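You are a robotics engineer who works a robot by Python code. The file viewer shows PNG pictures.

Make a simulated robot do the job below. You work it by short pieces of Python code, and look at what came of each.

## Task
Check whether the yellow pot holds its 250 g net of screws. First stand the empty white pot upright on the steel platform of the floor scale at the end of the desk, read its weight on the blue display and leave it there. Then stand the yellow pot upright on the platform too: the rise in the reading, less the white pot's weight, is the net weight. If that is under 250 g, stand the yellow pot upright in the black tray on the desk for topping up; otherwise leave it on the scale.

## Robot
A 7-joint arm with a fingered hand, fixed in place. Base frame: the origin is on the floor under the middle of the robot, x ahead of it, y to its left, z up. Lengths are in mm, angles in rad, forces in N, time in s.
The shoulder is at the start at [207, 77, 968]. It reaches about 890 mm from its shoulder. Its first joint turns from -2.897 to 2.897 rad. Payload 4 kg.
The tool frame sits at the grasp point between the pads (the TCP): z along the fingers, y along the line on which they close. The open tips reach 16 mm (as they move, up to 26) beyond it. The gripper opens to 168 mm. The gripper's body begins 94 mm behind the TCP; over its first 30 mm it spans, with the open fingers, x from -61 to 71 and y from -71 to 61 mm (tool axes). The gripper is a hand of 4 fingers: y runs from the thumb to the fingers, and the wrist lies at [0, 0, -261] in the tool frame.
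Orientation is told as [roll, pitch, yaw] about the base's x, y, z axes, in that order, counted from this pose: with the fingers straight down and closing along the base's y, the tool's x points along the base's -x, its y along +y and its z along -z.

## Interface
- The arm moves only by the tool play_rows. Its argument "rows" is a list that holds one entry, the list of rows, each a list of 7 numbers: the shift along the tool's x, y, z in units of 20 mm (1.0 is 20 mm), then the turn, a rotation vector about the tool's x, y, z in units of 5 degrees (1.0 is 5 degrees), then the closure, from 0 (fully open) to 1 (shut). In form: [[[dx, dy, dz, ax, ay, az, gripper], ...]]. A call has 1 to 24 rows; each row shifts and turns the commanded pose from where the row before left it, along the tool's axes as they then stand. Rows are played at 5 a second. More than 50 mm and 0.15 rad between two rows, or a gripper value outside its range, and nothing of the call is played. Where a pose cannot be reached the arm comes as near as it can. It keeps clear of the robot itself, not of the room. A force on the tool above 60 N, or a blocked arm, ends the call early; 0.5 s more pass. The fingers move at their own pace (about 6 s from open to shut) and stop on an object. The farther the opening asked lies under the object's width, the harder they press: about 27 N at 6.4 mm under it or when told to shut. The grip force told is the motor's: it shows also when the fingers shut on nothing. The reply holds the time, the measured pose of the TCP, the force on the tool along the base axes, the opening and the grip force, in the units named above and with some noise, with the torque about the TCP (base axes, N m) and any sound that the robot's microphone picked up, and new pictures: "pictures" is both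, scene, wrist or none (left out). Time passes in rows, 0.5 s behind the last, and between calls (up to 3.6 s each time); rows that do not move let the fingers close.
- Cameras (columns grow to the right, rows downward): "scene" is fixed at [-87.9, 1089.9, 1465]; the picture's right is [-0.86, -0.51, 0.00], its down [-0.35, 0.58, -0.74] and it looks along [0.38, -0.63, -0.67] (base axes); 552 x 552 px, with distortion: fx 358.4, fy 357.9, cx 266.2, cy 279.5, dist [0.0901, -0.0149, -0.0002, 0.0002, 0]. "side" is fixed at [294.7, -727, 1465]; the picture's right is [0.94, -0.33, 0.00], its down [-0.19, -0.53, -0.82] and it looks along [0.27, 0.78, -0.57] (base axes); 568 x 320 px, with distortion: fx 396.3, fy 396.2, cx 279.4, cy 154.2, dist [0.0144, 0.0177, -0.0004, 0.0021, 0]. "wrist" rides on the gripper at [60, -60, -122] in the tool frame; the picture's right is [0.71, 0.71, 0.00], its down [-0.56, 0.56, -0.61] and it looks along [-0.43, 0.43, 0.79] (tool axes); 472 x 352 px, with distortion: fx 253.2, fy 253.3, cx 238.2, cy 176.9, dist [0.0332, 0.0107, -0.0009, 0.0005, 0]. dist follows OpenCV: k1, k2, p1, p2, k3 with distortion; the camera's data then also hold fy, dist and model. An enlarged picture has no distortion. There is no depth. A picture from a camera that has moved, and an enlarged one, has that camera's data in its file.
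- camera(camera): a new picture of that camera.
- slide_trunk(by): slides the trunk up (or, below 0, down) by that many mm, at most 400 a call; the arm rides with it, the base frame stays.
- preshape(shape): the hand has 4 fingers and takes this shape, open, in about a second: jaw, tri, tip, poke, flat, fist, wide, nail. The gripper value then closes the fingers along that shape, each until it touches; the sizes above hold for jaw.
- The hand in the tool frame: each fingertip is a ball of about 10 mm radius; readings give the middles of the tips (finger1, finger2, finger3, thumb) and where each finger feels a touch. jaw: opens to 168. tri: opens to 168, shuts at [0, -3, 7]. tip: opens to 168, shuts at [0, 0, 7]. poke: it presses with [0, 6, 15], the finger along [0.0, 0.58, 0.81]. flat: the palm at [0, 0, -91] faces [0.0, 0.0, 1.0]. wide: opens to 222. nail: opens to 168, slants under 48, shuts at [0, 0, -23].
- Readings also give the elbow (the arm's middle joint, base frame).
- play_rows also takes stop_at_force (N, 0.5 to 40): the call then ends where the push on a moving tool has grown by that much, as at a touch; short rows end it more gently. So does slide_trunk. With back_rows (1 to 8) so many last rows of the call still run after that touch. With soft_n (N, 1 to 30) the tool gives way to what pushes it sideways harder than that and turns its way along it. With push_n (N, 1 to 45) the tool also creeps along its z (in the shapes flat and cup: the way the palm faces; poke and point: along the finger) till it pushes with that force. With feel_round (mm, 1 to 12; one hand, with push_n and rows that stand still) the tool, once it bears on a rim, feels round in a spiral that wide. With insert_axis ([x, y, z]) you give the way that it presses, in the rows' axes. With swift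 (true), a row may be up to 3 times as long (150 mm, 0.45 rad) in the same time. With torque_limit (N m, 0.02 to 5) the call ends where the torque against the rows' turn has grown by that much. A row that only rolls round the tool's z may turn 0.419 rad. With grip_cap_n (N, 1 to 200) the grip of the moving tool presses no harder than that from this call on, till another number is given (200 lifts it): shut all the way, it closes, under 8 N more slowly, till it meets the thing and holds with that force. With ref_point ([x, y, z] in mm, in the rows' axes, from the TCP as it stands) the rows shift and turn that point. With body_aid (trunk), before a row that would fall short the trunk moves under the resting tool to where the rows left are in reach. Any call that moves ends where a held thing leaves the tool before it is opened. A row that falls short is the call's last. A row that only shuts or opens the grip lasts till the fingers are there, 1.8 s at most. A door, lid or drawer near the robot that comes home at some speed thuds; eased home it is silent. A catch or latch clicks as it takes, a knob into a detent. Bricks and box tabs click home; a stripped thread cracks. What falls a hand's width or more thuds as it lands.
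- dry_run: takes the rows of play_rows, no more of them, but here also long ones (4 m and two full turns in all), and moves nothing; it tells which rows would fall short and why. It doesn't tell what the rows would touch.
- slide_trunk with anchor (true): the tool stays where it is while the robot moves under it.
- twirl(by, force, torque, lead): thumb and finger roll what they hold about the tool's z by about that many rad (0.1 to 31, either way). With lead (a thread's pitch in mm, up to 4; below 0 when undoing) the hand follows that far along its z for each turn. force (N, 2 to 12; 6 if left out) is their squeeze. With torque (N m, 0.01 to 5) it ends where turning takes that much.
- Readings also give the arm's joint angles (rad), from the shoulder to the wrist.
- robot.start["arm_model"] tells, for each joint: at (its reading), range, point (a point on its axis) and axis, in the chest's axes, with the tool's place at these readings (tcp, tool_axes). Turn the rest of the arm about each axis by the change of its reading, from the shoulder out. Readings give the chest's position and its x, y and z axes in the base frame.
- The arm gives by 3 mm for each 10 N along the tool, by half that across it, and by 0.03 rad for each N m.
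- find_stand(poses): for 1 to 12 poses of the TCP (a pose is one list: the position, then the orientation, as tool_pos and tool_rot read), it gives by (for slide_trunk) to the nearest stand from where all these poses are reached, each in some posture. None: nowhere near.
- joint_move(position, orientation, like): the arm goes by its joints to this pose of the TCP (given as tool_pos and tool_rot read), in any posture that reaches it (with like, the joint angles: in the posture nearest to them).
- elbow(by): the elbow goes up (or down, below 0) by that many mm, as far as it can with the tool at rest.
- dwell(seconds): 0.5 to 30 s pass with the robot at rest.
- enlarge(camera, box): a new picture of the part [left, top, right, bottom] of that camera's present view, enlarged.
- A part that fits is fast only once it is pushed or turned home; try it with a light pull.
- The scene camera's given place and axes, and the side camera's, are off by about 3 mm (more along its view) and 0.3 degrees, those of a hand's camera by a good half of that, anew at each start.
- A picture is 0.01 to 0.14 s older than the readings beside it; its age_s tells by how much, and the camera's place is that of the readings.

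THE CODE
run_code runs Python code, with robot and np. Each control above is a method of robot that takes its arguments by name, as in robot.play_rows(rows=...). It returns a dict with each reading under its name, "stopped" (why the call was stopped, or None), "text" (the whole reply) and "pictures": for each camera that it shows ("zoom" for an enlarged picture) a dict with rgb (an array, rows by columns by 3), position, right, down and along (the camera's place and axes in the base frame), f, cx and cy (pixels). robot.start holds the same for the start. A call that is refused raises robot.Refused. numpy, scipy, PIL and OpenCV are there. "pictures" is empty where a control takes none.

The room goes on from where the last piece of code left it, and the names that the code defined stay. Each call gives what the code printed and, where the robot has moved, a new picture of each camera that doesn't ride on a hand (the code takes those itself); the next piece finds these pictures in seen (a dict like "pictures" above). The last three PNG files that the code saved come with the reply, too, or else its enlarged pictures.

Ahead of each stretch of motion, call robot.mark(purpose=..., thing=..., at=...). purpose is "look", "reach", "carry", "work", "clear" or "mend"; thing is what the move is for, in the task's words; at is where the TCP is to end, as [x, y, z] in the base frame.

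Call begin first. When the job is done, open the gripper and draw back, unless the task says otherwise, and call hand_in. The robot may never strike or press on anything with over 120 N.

Request:
begin()

```text
The code runs in /workdir/runs/start0.
clock: 0.0
tool_pos: [361.1, 202.6, 1104.8]
tool_rot: [0.001, 0.0, -0.001]
ft_force: [0.0, 0.2, 0.0]
wrist_torque: [0.01, 0.01, -0.01]
opening: 168.0
gripper_force: 0.1
shape: jaw
fingertips: [[93.0, -0.2, 7.1], [0.0, 92.6, 7.3], [-92.2, -0.1, 7.0], [-0.4, -92.5, 6.8]]
joint angles: [-0.482, -0.201, -0.452, 1.915, 0.0, 1.679, -0.888]
elbow: [145.9, 27.8, 1297.2]
trunk travel left (down, up): [-532.0, 58.0]
chest position: [0.3, 0.3, 1047.3]
chest axes: [[1.0, 0.0, 0.0], [0.0, 1.0, -0.0001], [0.0, 0.0001, 1.0]]
at 0 s; pictures: scene, side
```

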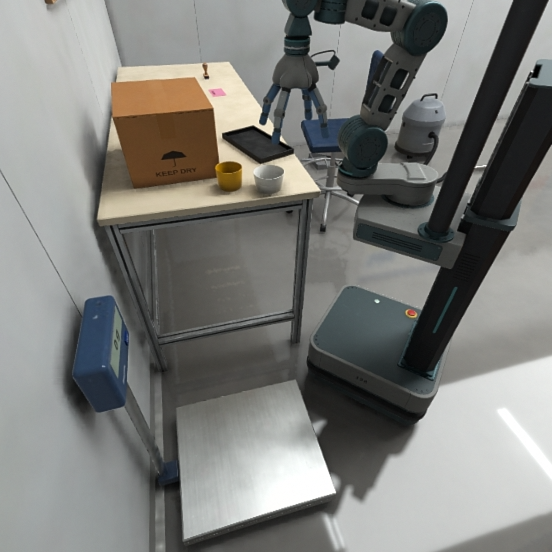

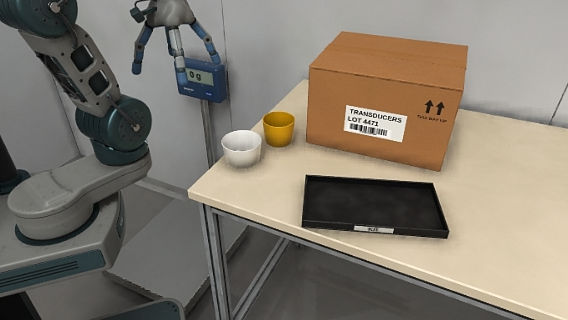

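```python
from PIL import Image
import json
s=robot.start
print({k:v for k,v in s.items() if k not in('pictures',)})
for k,v in s['pictures'].items(): print(k,{a:b for a,b in v.items() if a!='rgb'})
def zoom(cam,box,name):
    r=robot.enlarge(camera=cam,box=box)
    p=r['pictures']['zoom']
    Image.fromarray(np.array(p['rgb']).astype('uint8')).save(name+'.png')
    print(name,p['rgb'].shape,{a:b for a,b in p.items() if a!='rgb'})
    return p
z1=zoom('scene',[200,120,300,220],'z1')
z2=zoom('side',[205,90,315,190],'z2')
w0=robot.camera(camera='wrist')['pictures']['wrist']
Image.fromarray(w0['rgb']).save('w0.png')
print({a:b for a,b in w0.items() if a!='rgb'})
```

```text
{'stopped': None, 'text': 'clock: 0.0\ntool_pos: [361.1, 202.6, 1104.8]\ntool_rot: [0.001, 0.0, -0.001]\nft_force: [0.0, 0.2, 0.0]\nwrist_torque: [0.01, 0.01, -0.01]\nopening: 168.0\ngripper_force: 0.1\nshape: jaw\nfingertips: [[93.0, -0.2, 7.1], [0.0, 92.6, 7.3], [-92.2, -0.1, 7.0], [-0.4, -92.5, 6.8]]\njoint angles: [-0.482, -0.201, -0.452, 1.915, 0.0, 1.679, -0.888]\nelbow: [145.9, 27.8, 1297.2]\ntrunk travel left (down, up): [-532.0, 58.0]\nchest position: [0.3, 0.3, 1047.3]\nchest axes: [[1.0, 0.0, 0.0], [0.0, 1.0, -0.0001], [0.0, 0.0001, 1.0]]', 'clock': 0.0, 'tool_pos': [361.1, 202.6, 1104.8], 'tool_rot': [0.001, 0.0, -0.001], 'ft_force': [0.0, 0.2, 0.0], 'wrist_torque': [0.01, 0.01, -0.01], 'opening': 168.0, 'gripper_force': 0.1, 'shape': 'jaw', 'fingertips': [[93.0, -0.2, 7.1], [0.0, 92.6, 7.3], [-92.2, -0.1, 7.0], [-0.4, -92.5, 6.8]], 'joint angles': [-0.482, -0.201, -0.452, 1.915, 0.0, 1.679, -0.888], 'elbow': [145.9, 27.8, 1297.2], 'trunk travel left (down, up)': [-532.0, 58.0], 'chest position': [0.3, 0.3, 1047.3], 'chest axes': [[1.0, 0.0, 0.0], [0.0, 1.0, -0.0001], [0.0, 0.0001, 1.0]], 'arm_model':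 {'at': [-0.48171, -0.20124, -0.45221, 1.9155, 0.00017, 1.67831, -0.88802], 'range': [[-2.86234, 2.86234], [-2.35619, 2.35619], [-1.46608, 2.05949], [0.03491, 2.56563], [-1.46608, 1.46608], [-2.00713, 2.00713], [-3.00197, 3.00197]], 'point': [[60.0, -0.1, -159.7], [207.1, 76.8, -79.7], [207.1, 76.8, 0.1], [143.3, 24.8, 251.7], [303.4, 155.1, 310.1], [361.2, 202.1, 318.2], [361.2, 202.1, 248.2]], 'axis': [[0.0, 0.0001, -1.0], [0.0, 0.0001, -1.0], [-0.6312, 0.7756, 0.0001], [-0.6312, 0.7756, 0.0001], [0.0832, 0.0679, -0.9942], [-0.6311, 0.7757, 0.0001], [0.0, 0.0001, -1.0]], 'slides': [False, False, False, False, False, False, False], 'tcp': [361.2, 202.2, 57.4], 'tool_axes': [[-1.0, -0.0002, 0.0], [-0.0002, 1.0, 0.0001], [0.0, 0.0001, -1.0]]}}
scene {'position': array([ -87.9, 1089.9, 1465. ]), 'right': array([-0.8578, -0.514 ,  0.    ]), 'down': array([-0.3469,  0.5788, -0.738 ]), 'along': array([ 0.3794, -0.633 , -0.6748]), 'f': 358.4, 'cx': 266.2, 'cy': 279.5, 'fy': 357.9, 'dist': array([ 0.0901, -0.0149, -0.0002,  0.0002,  0.    ]), 'model': 'radial', 'age_s': 0.071}
wrist {'position': array([ 300.4,  142.8, 1225. ]), 'right': array([-0.7073,  0.7069, -0.0008]), 'down': array([0.5583, 0.5593, 0.6128]), 'along': array([ 0.4336,  0.433 , -0.7903]), 'f': 253.2, 'cx': 238.2, 'cy': 176.9, 'fy': 253.3, 'dist': array([ 0.0332,  0.0107, -0.0009,  0.0005,  0.    ]), 'model': 'radial', 'age_s': 0.048}
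side {'position': array([ 294.7, -727. , 1465. ]), 'right': array([ 0.9436, -0.3312,  0.    ]), 'down': array([-0.1875, -0.5342, -0.8243]), 'along': array([ 0.273 ,  0.7778, -0.5662]), 'f': 396.3, 'cx': 279.4, 'cy': 154.2, 'fy': 396.2, 'dist': array([ 0.0144,  0.0177, -0.0004,  0.0021,  0.    ]), 'model': 'radial', 'age_s': 0.053}
z1 (552, 552, 3) {'position': array([ -87.9, 1089.9, 1465. ]), 'right': array([-0.8578, -0.514 ,  0.    ]), 'down': array([-0.3469,  0.5788, -0.738 ]), 'along': array([ 0.3794, -0.633 , -0.6748]), 'f': 1987.7, 'cx': 365.3, 'cy': 875.8, 'age_s': 0.071}
z2 (319, 568, 3) {'position': array([ 294.7, -727. , 1465. ]), 'right': array([ 0.9436, -0.3312,  0.    ]), 'down': array([-0.1875, -0.5342, -0.8243]), 'along': array([ 0.273 ,  0.7778, -0.5662]), 'f': 1264.1, 'cx': 345.8, 'cy': 204.7, 'age_s': 0.053}
{'position': array([ 300.4,  142.8, 1225. ]), 'right': array([-0.7073,  0.7069, -0.0008]), 'down': array([0.5583, 0.5593, 0.6128]), 'along': array([ 0.4336,  0.433 , -0.7903]), 'f': 253.2, 'cx': 238.2, 'cy': 176.9, 'fy': 253.3, 'dist': array([ 0.0332,  0.0107, -0.0009,  0.0005,  0.    ]), 'model': 'radial', 'age_s': 0.048}
at 0 s; pictures: z1.png, z2.png, w0.png
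```

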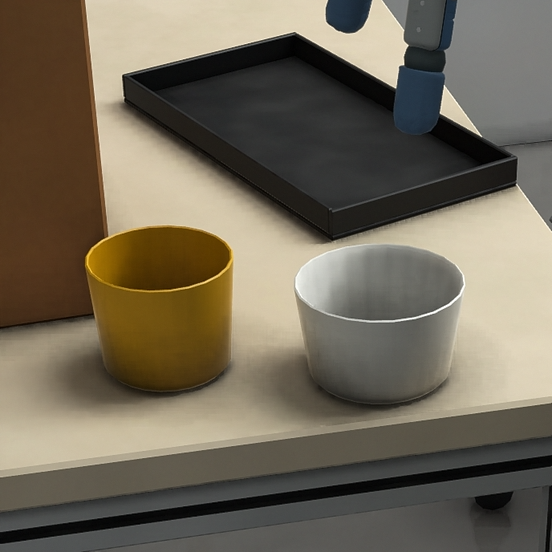

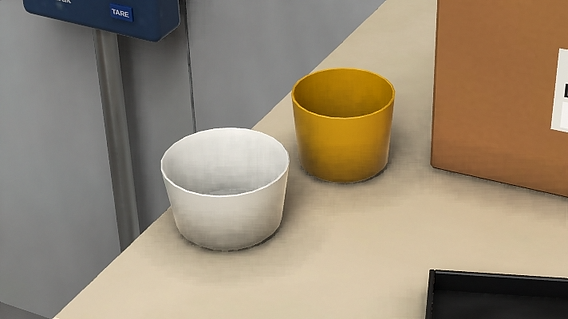

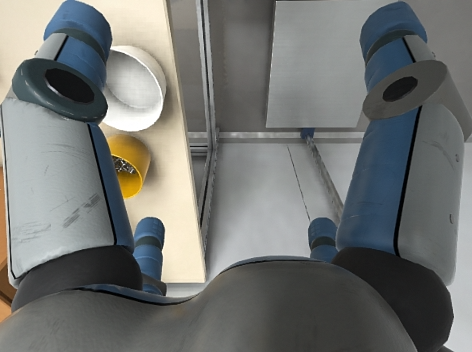

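```python
import cv2
def ray(p,u,v):
    if 'dist' in p:
        K=np.array([[p['f'],0,p['cx']],[0,p.get('fy',p['f']),p['cy']],[0,0,1]])
        x,y=cv2.undistortPoints(np.array([[[u,v]]],float),K,np.array(p['dist']))[0,0]
    else:
        x=(u-p['cx'])/p['f'];y=(v-p['cy'])/p['f']
    d=np.array(p['along'])+x*np.array(p['right'])+y*np.array(p['down'])
    return np.array(p['position'],float),d/np.linalg.norm(d)
def onz(p,u,v,z):
    o,d=ray(p,u,v);return o+d*(z-o[2])/d[2]
def tri(*obs):
    A=np.zeros((3,3));b=np.zeros(3);R=[ray(*o) for o in obs]
    for o,d in R:
        M=np.eye(3)-np.outer(d,d);A+=M;b+=M@o
    X=np.linalg.solve(A,b)
    return X.round(1),[round(float(np.linalg.norm(np.cross(X-o,d))),1) for o,d in R]
def proj(p,X):
    X=np.atleast_2d(X)-np.array(p['position'])
    x=X@p['right'];y=X@p['down'];z=X@p['along']
    x=x/z;y=y/z
    if 'dist' in p:
        k1,k2,p1,p2,k3=p['dist'];r2=x*x+y*y;k=1+k1*r2+k2*r2*r2
        x,y=x*k+2*p1*x*y+p2*(r2+2*x*x),y*k+p1*(r2+2*y*y)+2*p2*x*y
    return np.stack([p['f']*x+p['cx'],p.get('fy',p['f'])*y+p['cy']],1)
S0=s['pictures']['scene'];D0=s['pictures']['side']
print('white rim',tri((z1,380,282),(z2,225,161)))
print('yellow rim',tri((z1,159.5,258),(z2,343,93)))
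print('desk corner',tri((S0,320,191),(D0,188,190)))
z3=zoom('scene',[150,360,350,552],'z3')
z4=zoom('side',[90,170,290,320],'z4')
z5=zoom('side',[165,50,245,110],'z5')
```

```text
white rim (array([486.7, 114.6, 918. ]), [0.5, 0.5])
yellow rim (array([607.8, 172.7, 927.3]), [0.2, 0.2])
desk corner (array([329.5,  38.4, 855.8]), [1.6, 1.6])
z3 (552, 552, 3) {'position': array([ -87.9, 1089.9, 1465. ]), 'right': array([-0.8578, -0.514 ,  0.    ]), 'down': array([-0.3469,  0.5788, -0.738 ]), 'along': array([ 0.3794, -0.633 , -0.6748]), 'f': 1000.3, 'cx': 320.1, 'cy': -200.0, 'age_s': 0.071}
z4 (319, 568, 3) {'position': array([ 294.7, -727. , 1465. ]), 'right': array([ 0.9436, -0.3312,  0.    ]), 'down': array([-0.1875, -0.5342, -0.8243]), 'along': array([ 0.273 ,  0.7778, -0.5662]), 'f': 845.3, 'cx': 474.4, 'cy': -33.8, 'age_s': 0.053}
z5 (319, 568, 3) {'position': array([ 294.7, -727. , 1465. ]), 'right': array([ 0.9436, -0.3312,  0.    ]), 'down': array([-0.1875, -0.5342, -0.8243]), 'along': array([ 0.273 ,  0.7778, -0.5662]), 'f': 2109.2, 'cx': 680.0, 'cy': 554.0, 'age_s': 0.053}
at 0 s; pictures: z3.png, z4.png, z5.png
```

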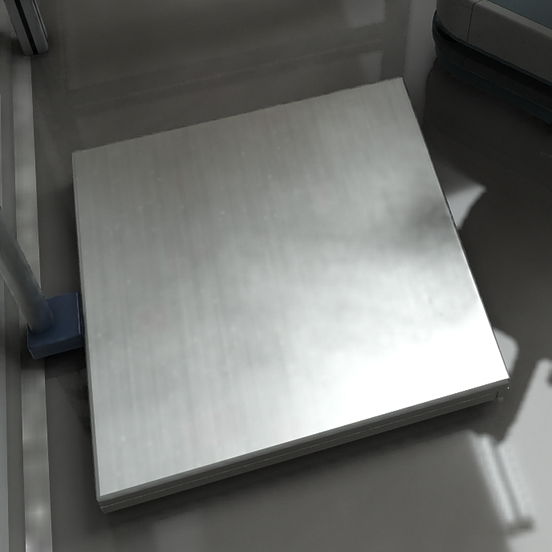

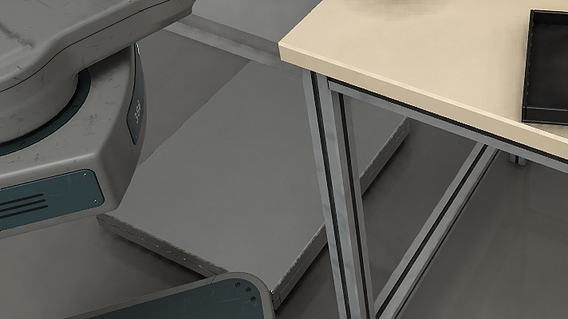

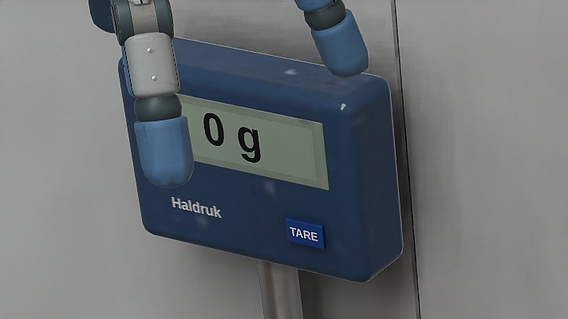

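```python
print('plat near-robot corner', tri((z3,509,379),(z4,103,213)))
print('plat corner near desk', tri((z3,402,77),(z4,273,293)))
print('plat far corner', tri((z3,99,498),(z4,252,61)))
print('plat corner wall/desk', tri((z3,73,152),(w0,266,127)))
for z in (60,70,80):
    print(z,[onz(z3,*c,z).round(0) for c in [(509,379),(402,77),(73,152),(99,498)]])
# tray
print('tray', tri((z1,123,75),(D0,433,182)),tri((z1,331,210),(D0,305,175)),tri((z1,517,156),(D0,302,222)),tri((z1,296,33),(D0,449,232)))
print('tray', tri((z1,123,75),(D0,433,182)),tri((z1,331,210),(z2,430,270)))
print('desk', [onz(S0,*c,857).round(0) for c in [(320,191),(97,219),(118,67),(229,62)]])
print('box', tri((S0,214,109),(D0,309,66)),tri((S0,112,116),(D0,341,31)),tri((S0,193,77),(D0,463,90)),tri((S0,112,83),(D0,468,45)))
print('box bottom',onz(z2,431,166,857))
print('display',tri((S0,113,296),(D0,224,66)),tri((S0,86,300),(D0,226,64)), tri((S0,124,404),(D0,178,93)),tri((S0,108,372),(D0,173,57)))
z6=zoom('scene',[208,150,298,200],'z6')
z7=zoom('side',[212,105,304,172],'z7')
z8=zoom('side',[290,160,460,250],'z8')
```

```text
plat near-robot corner (array([-55.4, 593.9,  74.3]), [11.8, 11.8])
plat corner near desk (array([251.5, 283.8,  87.2]), [5.5, 5.5])
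plat far corner (array([297.1, 956.9,  85. ]), [5.7, 5.7])
plat corner wall/desk (array([607.2, 643.5,  84.5]), [1.8, 1.8])
60 [array([-67., 586.,  60.]), array([253., 267.,  60.]), array([618., 635.,  60.]), array([298., 953.,  60.])]
70 [array([-67., 590.,  70.]), array([250., 273.,  70.]), array([613., 639.,  70.]), array([295., 954.,  70.])]
80 [array([-67., 593.,  80.]), array([248., 279.,  80.]), array([608., 642.,  80.]), array([293., 955.,  80.])]
tray (array([ 877.9, -153.9,  881. ]), [0.5, 0.5]) (array([607.4, -26.8, 880.4]), [1.7, 1.7]) (array([ 540.3, -173.7,  880.2]), [1.8, 1.8]) (array([ 808.6, -298.1,  880.5]), [1.2, 1.2])
tray (array([ 877.9, -153.9,  881. ]), [0.5, 0.5]) (array([608.6, -27.4, 880.6]), [0.7, 0.7])
desk [array([327.,  41., 857.]), array([829., 550., 857.]), array([2114., -730.,  857.]), array([ 1613., -1250.,   857.])]
box (array([ 675.5,  136. , 1085.5]), [0.5, 0.5]) (array([ 876. ,  359.4, 1087.6]), [0.9, 0.9]) (array([ 946.7,  -98.7, 1085.3]), [3.4, 3.4]) (array([1141.7,  119. , 1086.9]), [2.5, 2.5])
box bottom [679.46084119 140.47603226 857.        ]
display (array([566.8, 747.5, 852.2]), [19.5, 19.5]) (array([593. , 790.7, 850.9]), [6.9, 6.9]) (array([397.8, 897. , 710.1]), [1.0, 1.0]) (array([392. , 904.4, 861.3]), [12.7, 12.7])
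z6 (552, 552, 3) {'position': array([ -87.9, 1089.9, 1465. ]), 'right': array([-0.8578, -0.514 ,  0.    ]), 'down': array([-0.3469,  0.5788, -0.738 ]), 'along': array([ 0.3794, -0.633 , -0.6748]), 'f': 2210.3, 'cx': 356.6, 'cy': 915.0, 'age_s': 0.071}
z7 (319, 568, 3) {'position': array([ 294.7, -727. , 1465. ]), 'right': array([ 0.9436, -0.3312,  0.    ]), 'down': array([-0.1875, -0.5342, -0.8243]), 'along': array([ 0.273 ,  0.7778, -0.5662]), 'f': 1886.7, 'cx': 385.9, 'cy': 234.3, 'age_s': 0.053}
z8 (319, 568, 3) {'position': array([ 294.7, -727. , 1465. ]), 'right': array([ 0.9436, -0.3312,  0.    ]), 'down': array([-0.1875, -0.5342, -0.8243]), 'along': array([ 0.273 ,  0.7778, -0.5662]), 'f': 1332.7, 'cx': -35.6, 'cy': -11.4, 'age_s': 0.053}
at 0 s; pictures: z6.png, z7.png, z8.png
```

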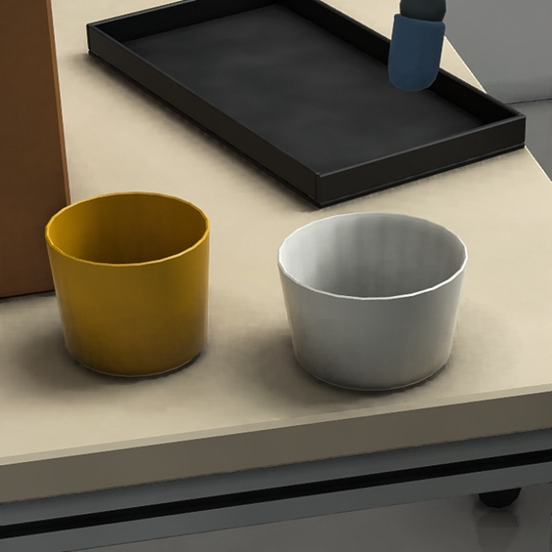

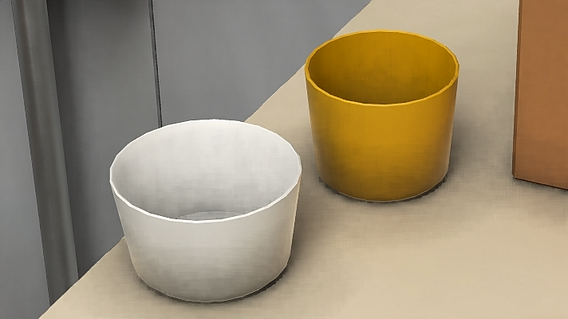

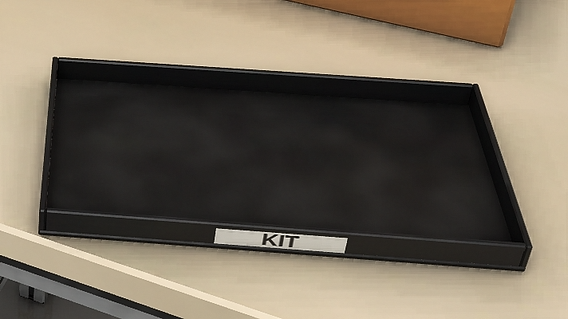

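```python
from scipy.optimize import least_squares
def fitc(obs,x0,fixz=None):
    def res(x):
        z=x[2] if fixz is None else fixz
        return [np.linalg.norm(onz(p,u,v,z)[:2]-x[:2])-x[3] for p,pts in obs for u,v in pts]
    r=least_squares(res,x0);return r.x.round(1),np.abs(r.fun).max().round(1)
print('white rim',fitc([(z6,[(278,255),(467,255),(372,212),(372,298),(310,288),(440,284)]),(z7,[(110,176),(301,166),(205,120),(200,221)])],[486,114,918,50]))
print('yellow rim',fitc([(z6,[(45,232),(210,224),(135,192),(120,265)]),(z7,[(305,66),(459,68),(382,31),(383,104)])],[607,172,927,45]))
print('white base',fitc([(z6,[(296,358),(448,358),(372,391),(330,384),(420,381)]),(z7,[(135,270),(288,262),(205,302),(255,291),(165,294)])],[486,114,857,40]))
print('yellow base',fitc([(z6,[(66,345),(205,342),(130,376),(90,369),(180,366)]),(z7,[(320,175),(446,173),(382,201),(345,195),(420,194)])],[607,172,857,40]))
from scipy.spatial.transform import Rotation as Rot
for P in ([150,550,135],[270,450,135],[270,620,135],[200,500,135],[250,400,135],[100,560,135]):
  for yaw in (0,0.78,-0.78):
    print(P,yaw,robot.find_stand(poses=[P+[0,0,yaw]])['text'])
```

```text
white rim (array([487. , 115.2, 918.4,  51.3]), np.float64(0.9))
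yellow rim (array([607.8, 173.3, 927.8,  44.2]), np.float64(1.8))
white base (array([486.8, 116.2, 860.2,  43. ]), np.float64(1.2))
yellow base (array([607.9, 174. , 859.8,  38.9]), np.float64(1.2))
[150, 550, 135] 0 by: -400.0
[150, 550, 135] 0.78 by: -400.0
[150, 550, 135] -0.78 by: -400.0
[270, 450, 135] 0 by: -300.0
[270, 450, 135] 0.78 by: -300.0
[270, 450, 135] -0.78 by: -300.0
[270, 620, 135] 0 by: -500.0
[270, 620, 135] 0.78 by: -500.0
[270, 620, 135] -0.78 by: -500.0
[200, 500, 135] 0 by: -300.0
[200, 500, 135] 0.78 by: -300.0
[200, 500, 135] -0.78 by: -300.0
[250, 400, 135] 0 by: -300.0
[250, 400, 135] 0.78 by: -300.0
[250, 400, 135] -0.78 by: -300.0
[100, 560, 135] 0 by: -500.0
[100, 560, 135] 0.78 by: -500.0
[100, 560, 135] -0.78 by: -500.0
at 0 s; pictures: scene, side
```

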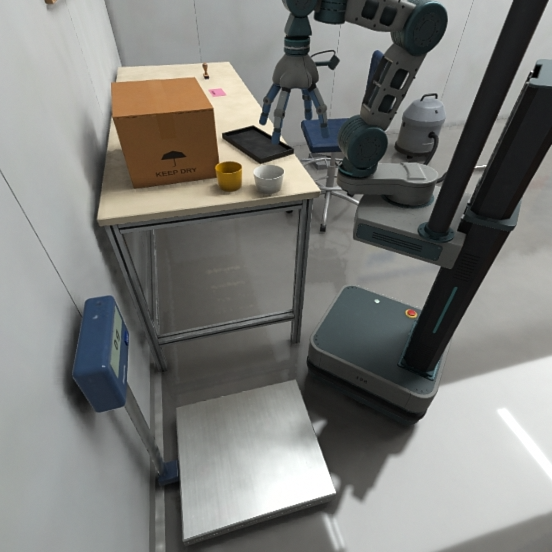

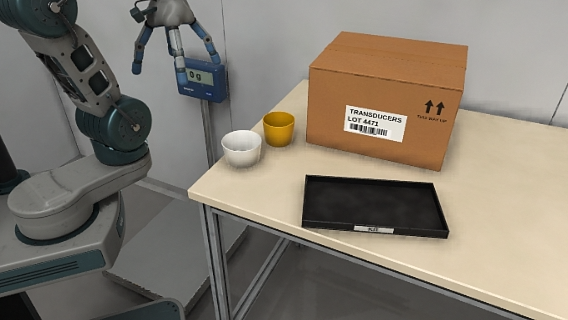

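```python
h1=zoom('scene',[240,25,360,150],'h1')
h2=zoom('side',[110,0,250,95],'h2')
AM=s['arm_model']
def fk(q,chest):
    R=np.eye(3);t=np.zeros(3);pts=[]
    for i in range(7):
        p=np.array(AM['point'][i]);a=np.array(AM['axis'][i]);a=a/np.linalg.norm(a)
        pts.append(R@p+t+chest)
        Ri=Rot.from_rotvec(a*(q[i]-AM['at'][i])).as_matrix()
        t=t+R@(p-Ri@p);R=R@Ri
    pts.append(R@np.array(AM['tcp'])+t+chest)
    return np.array(pts),R@np.array(AM['tool_axes']).T
R0=np.diag([-1.,1,-1])
def Rof(rpy): return Rot.from_euler('xyz',rpy).as_matrix()@R0
def mkrows(p0,rpy0,wps):
    rows=[];p=np.array(p0,float);R=Rof(rpy0)
    for P,rpy,g in wps:
        Rn=Rof(rpy);d=R.T@(np.array(P,float)-p);w=Rot.from_matrix(R.T@Rn).as_rotvec()
        rows.append([*(d/20),*(np.degrees(w)/5),g]);p=np.array(P,float);R=Rn
    return [[[float(x) for x in r] for r in rows]]
r=robot.dry_run(rows=mkrows(s['tool_pos'],[0,0,0],[([487,115.5,980],[0,0,-.3],.2),([487,115.5,900],[0,0,-.3],.2),([487,115.5,980],[0,0,-.3],.2),([200,600,900],[0,0,.8],.2),([200,600,530],[0,0,.8],.2)]))
print(r)
```

```text
h1 (552, 552, 3) {'position': array([ -87.9, 1089.9, 1465. ]), 'right': array([-0.8578, -0.514 ,  0.    ]), 'down': array([-0.3469,  0.5788, -0.738 ]), 'along': array([ 0.3794, -0.633 , -0.6748]), 'f': 1674.5, 'cx': 121.1, 'cy': 1146.4, 'age_s': 0.071}
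h2 (319, 568, 3) {'position': array([ 294.7, -727. , 1465. ]), 'right': array([ 0.9436, -0.3312,  0.    ]), 'down': array([-0.1875, -0.5342, -0.8243]), 'along': array([ 0.273 ,  0.7778, -0.5662]), 'f': 1333.9, 'cx': 618.2, 'cy': 517.7, 'age_s': 0.053}
{'stopped': None, 'text': 'every row is in reach\nfingertips at the last pose, as now bent (base frame): [[135.0, 533.0, 523.0], [133.0, 664.0, 523.0], [265.0, 666.0, 523.0], [267.0, 535.0, 523.0]]', 'every row is in reach': '', 'fingertips at the last pose, as now bent (base frame)': [[135.0, 533.0, 523.0], [133.0, 664.0, 523.0], [265.0, 666.0, 523.0], [267.0, 535.0, 523.0]], 'pictures': {}}
at 0 s; pictures: scene, side, h1.png, h2.png
```

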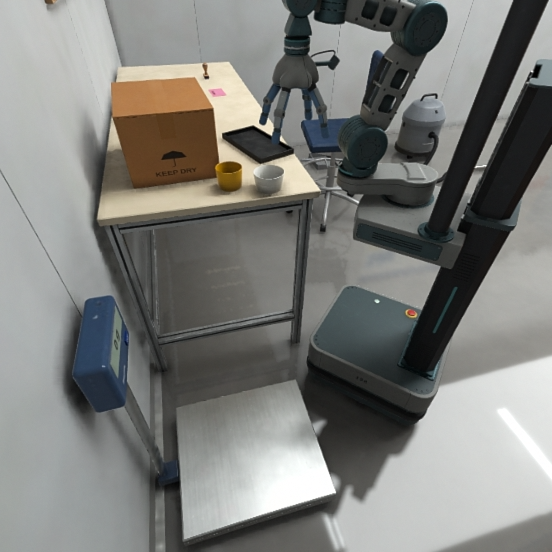

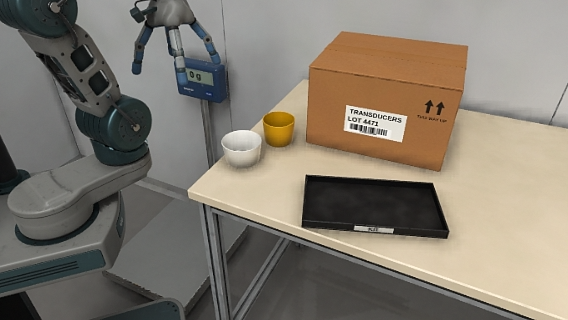

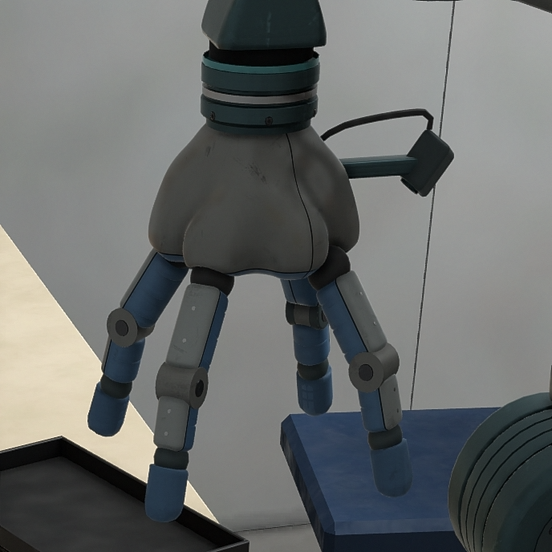

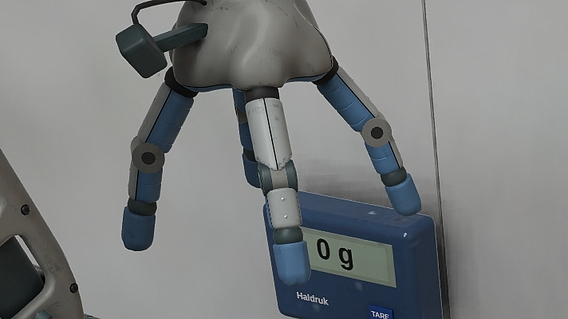

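```python
from scipy.interpolate import BSpline
last=dict(s)
def show(r):
    global last
    last=r
    print(r['text'])
def curve(ctrl,n=400):
    ctrl=np.array(ctrl,float);k=min(2,len(ctrl)-1)
    t=np.r_[[0]*k,np.linspace(0,1,len(ctrl)-k+1),[1]*k]
    return BSpline(t,ctrl,k)(np.linspace(0,1,n))
def plan(ctrl,yaw,g0,g1,vmax=42,acc=14,vend=0,start=None,rpy0=None):
    p0=np.array(last['tool_pos'] if start is None else start,float)
    rpy0=np.array(last['tool_rot'] if rpy0 is None else rpy0,float)
    C=curve([p0]+list(ctrl));L=np.r_[0,np.cumsum(np.linalg.norm(np.diff(C,axis=0),axis=1))]
    for n in range(1,80):
        v=np.minimum(vmax,np.minimum(acc*np.arange(1,n+1),vend+acc*0.7*np.arange(n,0,-1)))
        if v.sum()>=L[-1]:break
    sN=np.cumsum(v)/v.sum()
    wps=[]
    for f in sN:
        P=[np.interp(f*L[-1],L,C[:,i]) for i in range(3)]
        wps.append((P,rpy0+(np.array([0,0,yaw])-rpy0)*f,g0+(g1-g0)*min(1,f*1.5)))
    return mkrows(p0,rpy0,wps),wps
def wristpic(name,r=None):
    p=(r or robot.camera(camera='wrist'))['pictures']['wrist']
    Image.fromarray(p['rgb']).resize((944,704),Image.LANCZOS).save(name+'.png');return p
W=np.array([487,115.5]);Y=np.array([607.8,173.5])
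rows,wps=plan([[*W,1070],[*W,965]],-0.3,0,0.2)
print(len(rows[0]),robot.dry_run(rows=rows)['text'])
robot.mark(purpose='reach',thing='white pot',at=[487,115.5,900])
r=robot.play_rows(rows=rows,pictures='wrist');show(r)
w1=wristpic('w1',r)
a1=zoom('scene',[215,110,315,210],'a1');a2=zoom('side',[170,70,320,180],'a2')
```

```text
9 every row is in reach
fingertips at the last pose, as now bent (base frame): [[398.0, 142.0, 958.0], [515.0, 204.0, 958.0], [576.0, 88.0, 958.0], [460.0, 26.0, 958.0]]
clock: 2.3
tool_pos: [486.5, 115.4, 966.1]
tool_rot: [0.0, 0.001, -0.297]
ft_force: [0.1, 0.2, 1.3]
wrist_torque: [-0.02, 0.03, 0.02]
opening: 133.7
gripper_force: 0.0
shape: jaw
fingertips: [[74.3, -0.2, 7.9], [-0.4, 75.2, 6.2], [-75.1, 0.1, 6.9], [0.1, -76.1, 6.8]]
joint angles: [-0.204, -0.094, -0.131, 2.131, -0.003, 1.145, -0.974]
elbow: [224.8, 34.9, 1311.8]
joints allow a turn about the tool's z of: [4.363, -2.269]
trunk travel left (down, up): [-532.0, 58.0]
chest position: [0.3, 0.3, 1047.3]
chest axes: [[1.0, 0.0, 0.0], [0.0, 1.0, -0.0001], [0.0, 0.0001, 1.0]]
a1 (552, 552, 3) {'position': array([ -87.9, 1089.9, 1465. ]), 'right': array([-0.8578, -0.514 ,  0.    ]), 'down': array([-0.3469,  0.5788, -0.738 ]), 'along': array([ 0.3794, -0.633 , -0.6748]), 'f': 1989.3, 'cx': 282.6, 'cy': 930.4, 'age_s': 0.099}
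a2 (319, 568, 3) {'position': array([ 294.7, -727. , 1465. ]), 'right': array([ 0.9436, -0.3312,  0.    ]), 'down': array([-0.1875, -0.5342, -0.8243]), 'along': array([ 0.273 ,  0.7778, -0.5662]), 'f': 1150.3, 'cx': 383.9, 'cy': 244.2, 'age_s': 0.081}
at 2 s; pictures: scene, side, w1.png, a1.png, a2.png
```

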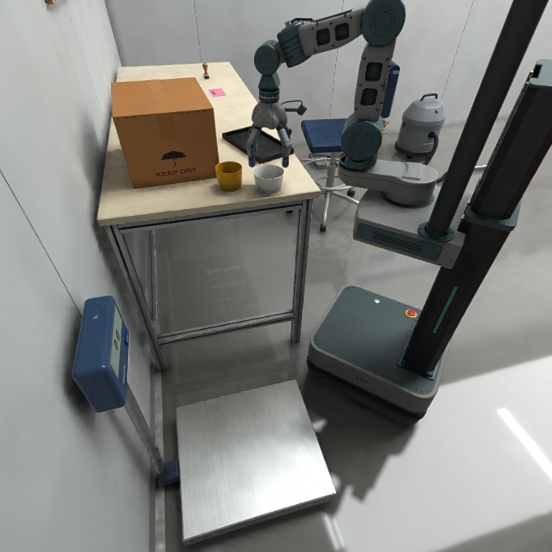

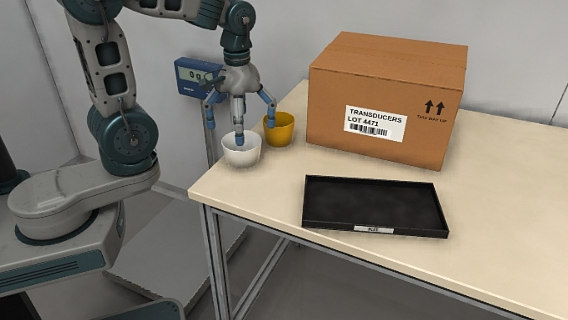

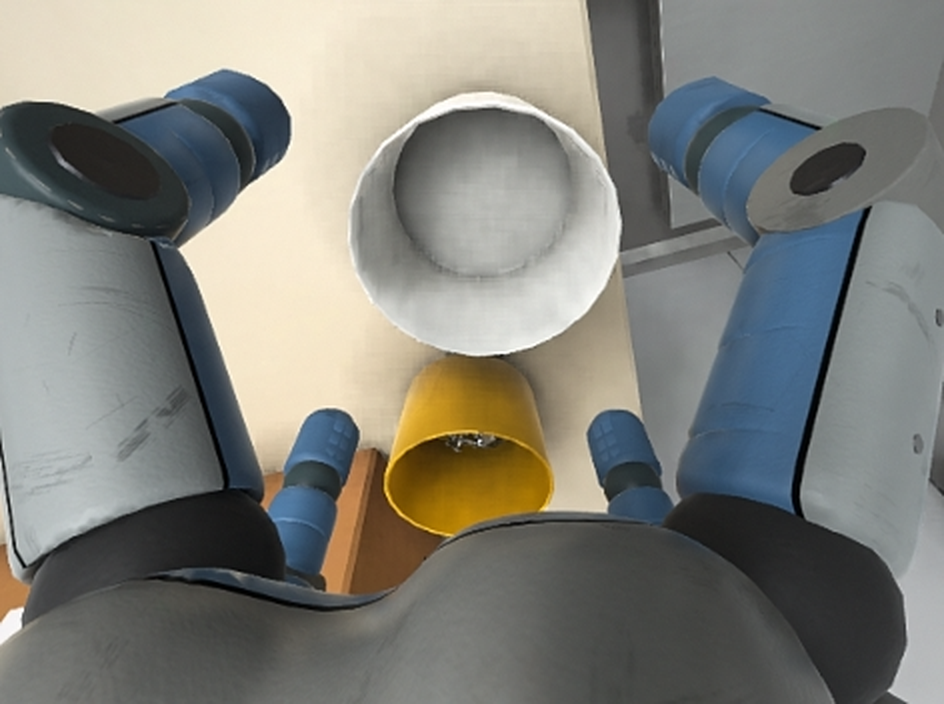

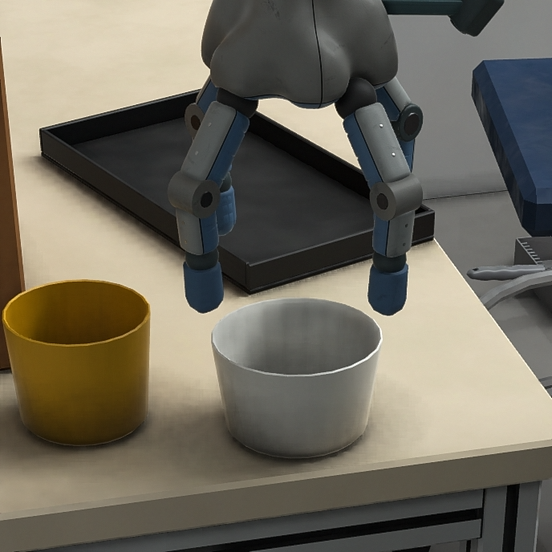

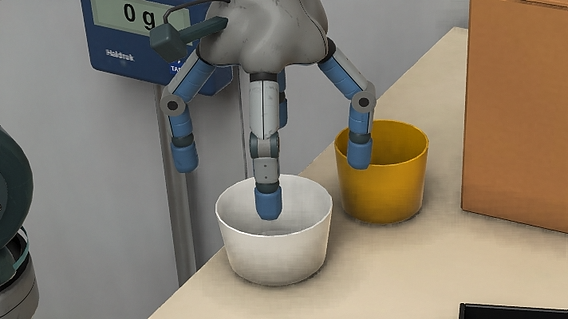

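```python
h=lambda pts:[((u+.5)/2-.5,(v+.5)/2-.5) for u,v in pts]
print(fitc([(w1,h([(348,230),(622,230),(485,356),(485,101),(385,315),(580,319)]))],[487,115,918,51],fixz=918.4))
print(fitc([(w1,h([(384,480),(554,480),(468,430),(440,536),(400,515)]))],[607,173,928,44],fixz=927.8))
print(onz(w1,*h([(376,449)])[0],858))
```

```text
(array([483.1, 116.1, 918. ,  48.6]), np.float64(0.3))
(array([597.6, 169.7, 928. ,  42.5]), np.float64(0.6))
[670.00648807 136.37992821 858.        ]
at 2 s; pictures: none, as the robot has not moved
```

```python
print({a:b for a,b in w1.items() if a!='rgb'})
w2=wristpic('w2');print({a:b for a,b in w2.items() if a!='rgb'})
def overlay(p,circles,name,sc=2,pts=()):
    im=cv2.resize(np.array(p['rgb']),None,fx=sc,fy=sc,interpolation=cv2.INTER_CUBIC)
    for (x,y,z,rr) in circles:
        a=np.linspace(0,2*np.pi,48)
        for u,v in proj(p,np.c_[x+rr*np.cos(a),y+rr*np.sin(a),0*a+z]):
            cv2.circle(im,(int(round((u+.5)*sc-.5)),int(round((v+.5)*sc-.5))),1,(255,0,0),-1)
    for X in pts:
        u,v=proj(p,X)[0];cv2.circle(im,(int(round((u+.5)*sc-.5)),int(round((v+.5)*sc-.5))),3,(0,255,0),-1)
    Image.fromarray(im).save(name+'.png')
def tips(r): return np.array(r['tool_pos'])+np.array(r['fingertips'])@Rof(r['tool_rot']).T
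overlay(w2,[(487,115.2,918.4,51.3),(607.8,173.3,927.8,44.2)],'w2',pts=tips(last))
overlay(a1,[(487,115.2,918.4,51.3),(607.8,173.3,927.8,44.2)],'a1',pts=tips(last))
overlay(a2,[(487,115.2,918.4,51.3),(607.8,173.3,927.8,44.2)],'a2',pts=tips(last))
```

```text
{'position': array([ 411.6,   74.6, 1086.4]), 'right': array([-4.704e-01,  8.824e-01,  8.000e-04]), 'down': array([0.6973, 0.3712, 0.6132]), 'along': array([ 0.5408,  0.289 , -0.79  ]), 'f': 253.2, 'cx': 238.2, 'cy': 176.9, 'fy': 253.3, 'dist': array([ 0.0332,  0.0107, -0.0009,  0.0005,  0.    ]), 'model': 'radial', 'age_s': 0.042}
{'position': array([ 411.6,   74.6, 1086.4]), 'right': array([-4.704e-01,  8.824e-01,  8.000e-04]), 'down': array([0.6973, 0.3712, 0.6132]), 'along': array([ 0.5408,  0.289 , -0.79  ]), 'f': 253.2, 'cx': 238.2, 'cy': 176.9, 'fy': 253.3, 'dist': array([ 0.0332,  0.0107, -0.0009,  0.0005,  0.    ]), 'model': 'radial', 'age_s': 0.042}
at 2 s; pictures: w2.png, a1.png, a2.png
```

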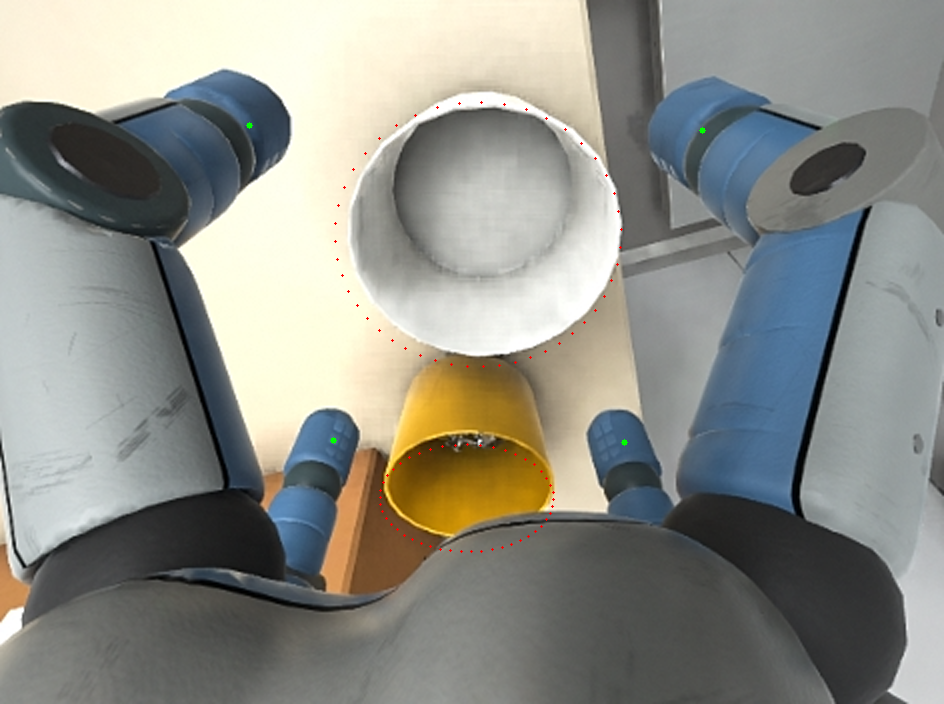

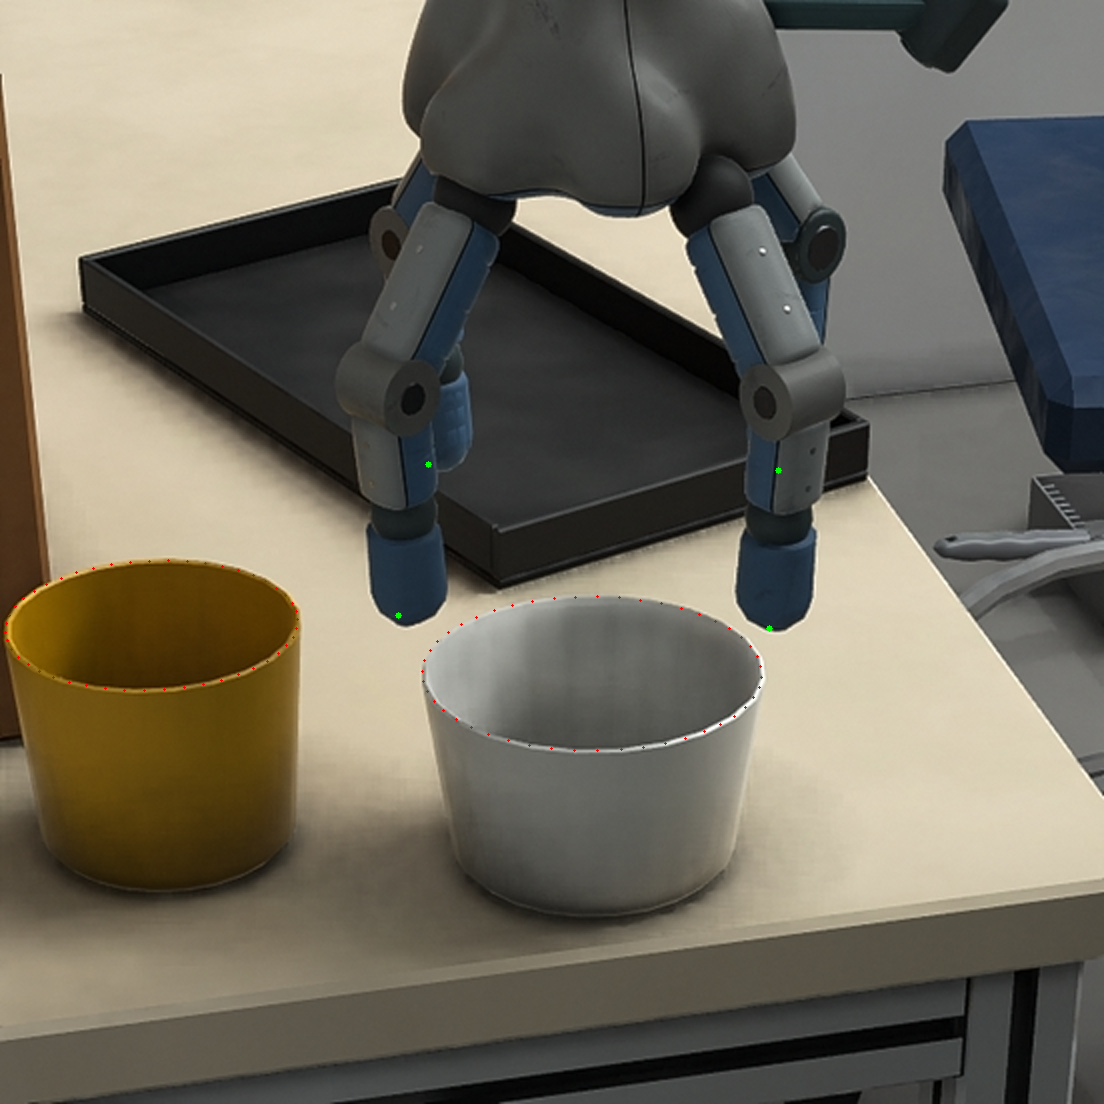

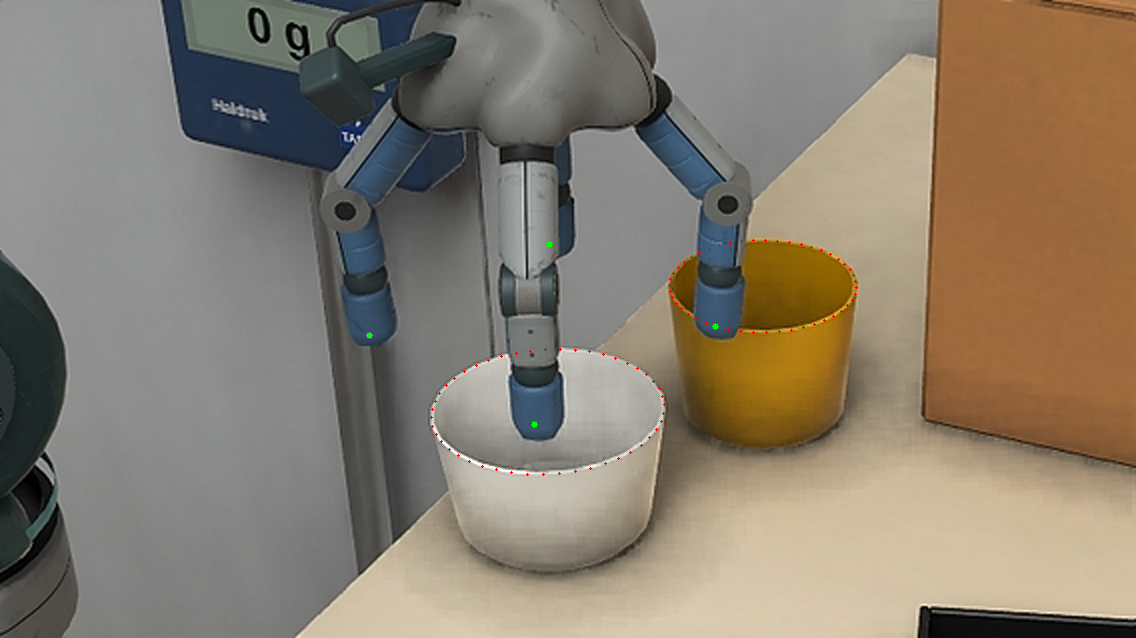

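```python
T=tips(last)
obs=[(a1,2,(407,588)),(a1,1,(775,593)),(a1,3,(437,437)),(a2,2,(718,314)),(a2,0,(371,321)),(a2,3,(538,414))]
f=lambda d:np.concatenate([proj(p,T[i]+d)[0]-h([uv])[0] for p,i,uv in obs])
o=least_squares(f,[0,0,0]);print(o.x,o.fun.round(1))
for z in (912,910,908):
  print(fitc([(w1,h([(348,230),(622,230),(485,356),(485,101),(385,315),(580,319)]))],[487,115,z,51],fixz=z),fitc([(w1,h([(384,480),(554,480),(468,430),(440,536),(400,515)]))],[607,173,z+9.4,44],fixz=z+9.4),onz(w1,*h([(376,449)])[0],z-60))
```

```text
[-0.21292211 -2.41471547 -5.31309916] [  13.   -55.  -185.5   18.2  172.4   23.5   -0.7   12.4   -0.2   13.6
   -1.4   12.3]
(array([485.8, 117.7, 912. ,  50.4]), np.float64(0.3)) (array([605.2, 173.5, 921.3,  44.2]), np.float64(0.6)) [676.79474957 138.00286853 852.        ]
(array([486.6, 118.2, 910.5,  51. ]), np.float64(0.3)) (array([607.5, 174.7, 917.4,  44.8]), np.float64(0.6)) [679.05750341 138.54384863 850.        ]
(array([487.5, 118.7, 908. ,  51.6]), np.float64(0.3)) (array([609.8, 175.9, 917.4,  45.3]), np.float64(0.6)) [681.32025725 139.08482874 848.        ]
at 2 s; pictures: none, as the robot has not moved
```

```python
obs=[(a1,1,(407,588)),(a1,0,(775,593)),(a1,2,(437,437)),(a2,2,(718,314)),(a2,0,(371,321)),(a2,3,(538,414))]
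o=least_squares(f,[0,0,0]);print(o.x,o.fun.round(1))
```

```text
[ 0.19145169 -4.27390539  7.53441979] [-1.  -2.   0.8  2.  -1.4 -1.2  0.3  0.5 -0.8  1.7 -1.2  0. ]
at 2 s; pictures: none, as the robot has not moved
```

```python
W=np.array([486.8,118.6]);Y=np.array([607.5,176])
robot.mark(purpose='reach',thing='white pot',at=[*map(float,W),889])
rows,wps=plan([[*W,940],[*W,889]],-0.3,0.2,0.25,vmax=25,acc=10)
rows[0]+=[[0,0,0,0,0,0,0.55]]*3
r=robot.play_rows(rows=rows,grip_cap_n=14,pictures='wrist');show(r)
w3=wristpic('w3',r)
a1=zoom('scene',[215,110,315,210],'a1');a2=zoom('side',[170,80,320,190],'a2')
```

```text
clock: 5.5
tool_pos: [487.5, 118.2, 886.5]
tool_rot: [0.001, 0.001, -0.302]
ft_force: [-0.4, -0.3, -0.4]
mean force: [0.18, 0.07, -0.1]
wrist_torque: [0.0, 0.0, 0.02]
opening: 87.1
gripper_force: 14.4
shape: jaw
fingertips: [[53.5, -0.2, 7.4], [-0.4, 54.5, 7.3], [-53.1, 0.0, 6.2], [0.3, -51.8, 5.3]]
touch: [[46.6, 1.1, 6.3], [1.7, 46.6, 5.9], [-46.6, -0.4, 5.9], [-1.0, -45.4, 5.0]]
joint angles: [-0.206, -0.101, 0.01, 2.276, -0.002, 0.857, -0.958]
elbow: [256.7, 48.0, 1309.3]
joints allow a turn about the tool's z of: [4.363, -2.269]
trunk travel left (down, up): [-532.0, 58.0]
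chest position: [0.4, 0.3, 1047.3]
chest axes: [[1.0, 0.0, 0.0], [0.0, 1.0, -0.0001], [0.0, 0.0001, 1.0]]
a1 (552, 552, 3) {'position': array([ -87.9, 1089.9, 1465. ]), 'right': array([-0.8578, -0.514 ,  0.    ]), 'down': array([-0.3469,  0.5788, -0.738 ]), 'along': array([ 0.3794, -0.633 , -0.6748]), 'f': 1989.3, 'cx': 282.6, 'cy': 930.4, 'age_s': 0.108}
a2 (319, 568, 3) {'position': array([ 294.7, -727. , 1465. ]), 'right': array([ 0.9436, -0.3312,  0.    ]), 'down': array([-0.1875, -0.5342, -0.8243]), 'along': array([ 0.273 ,  0.7778, -0.5662]), 'f': 1149.4, 'cx': 383.8, 'cy': 215.1, 'age_s': 0.09}
at 5 s; pictures: scene, side, w3.png, a1.png, a2.png
```

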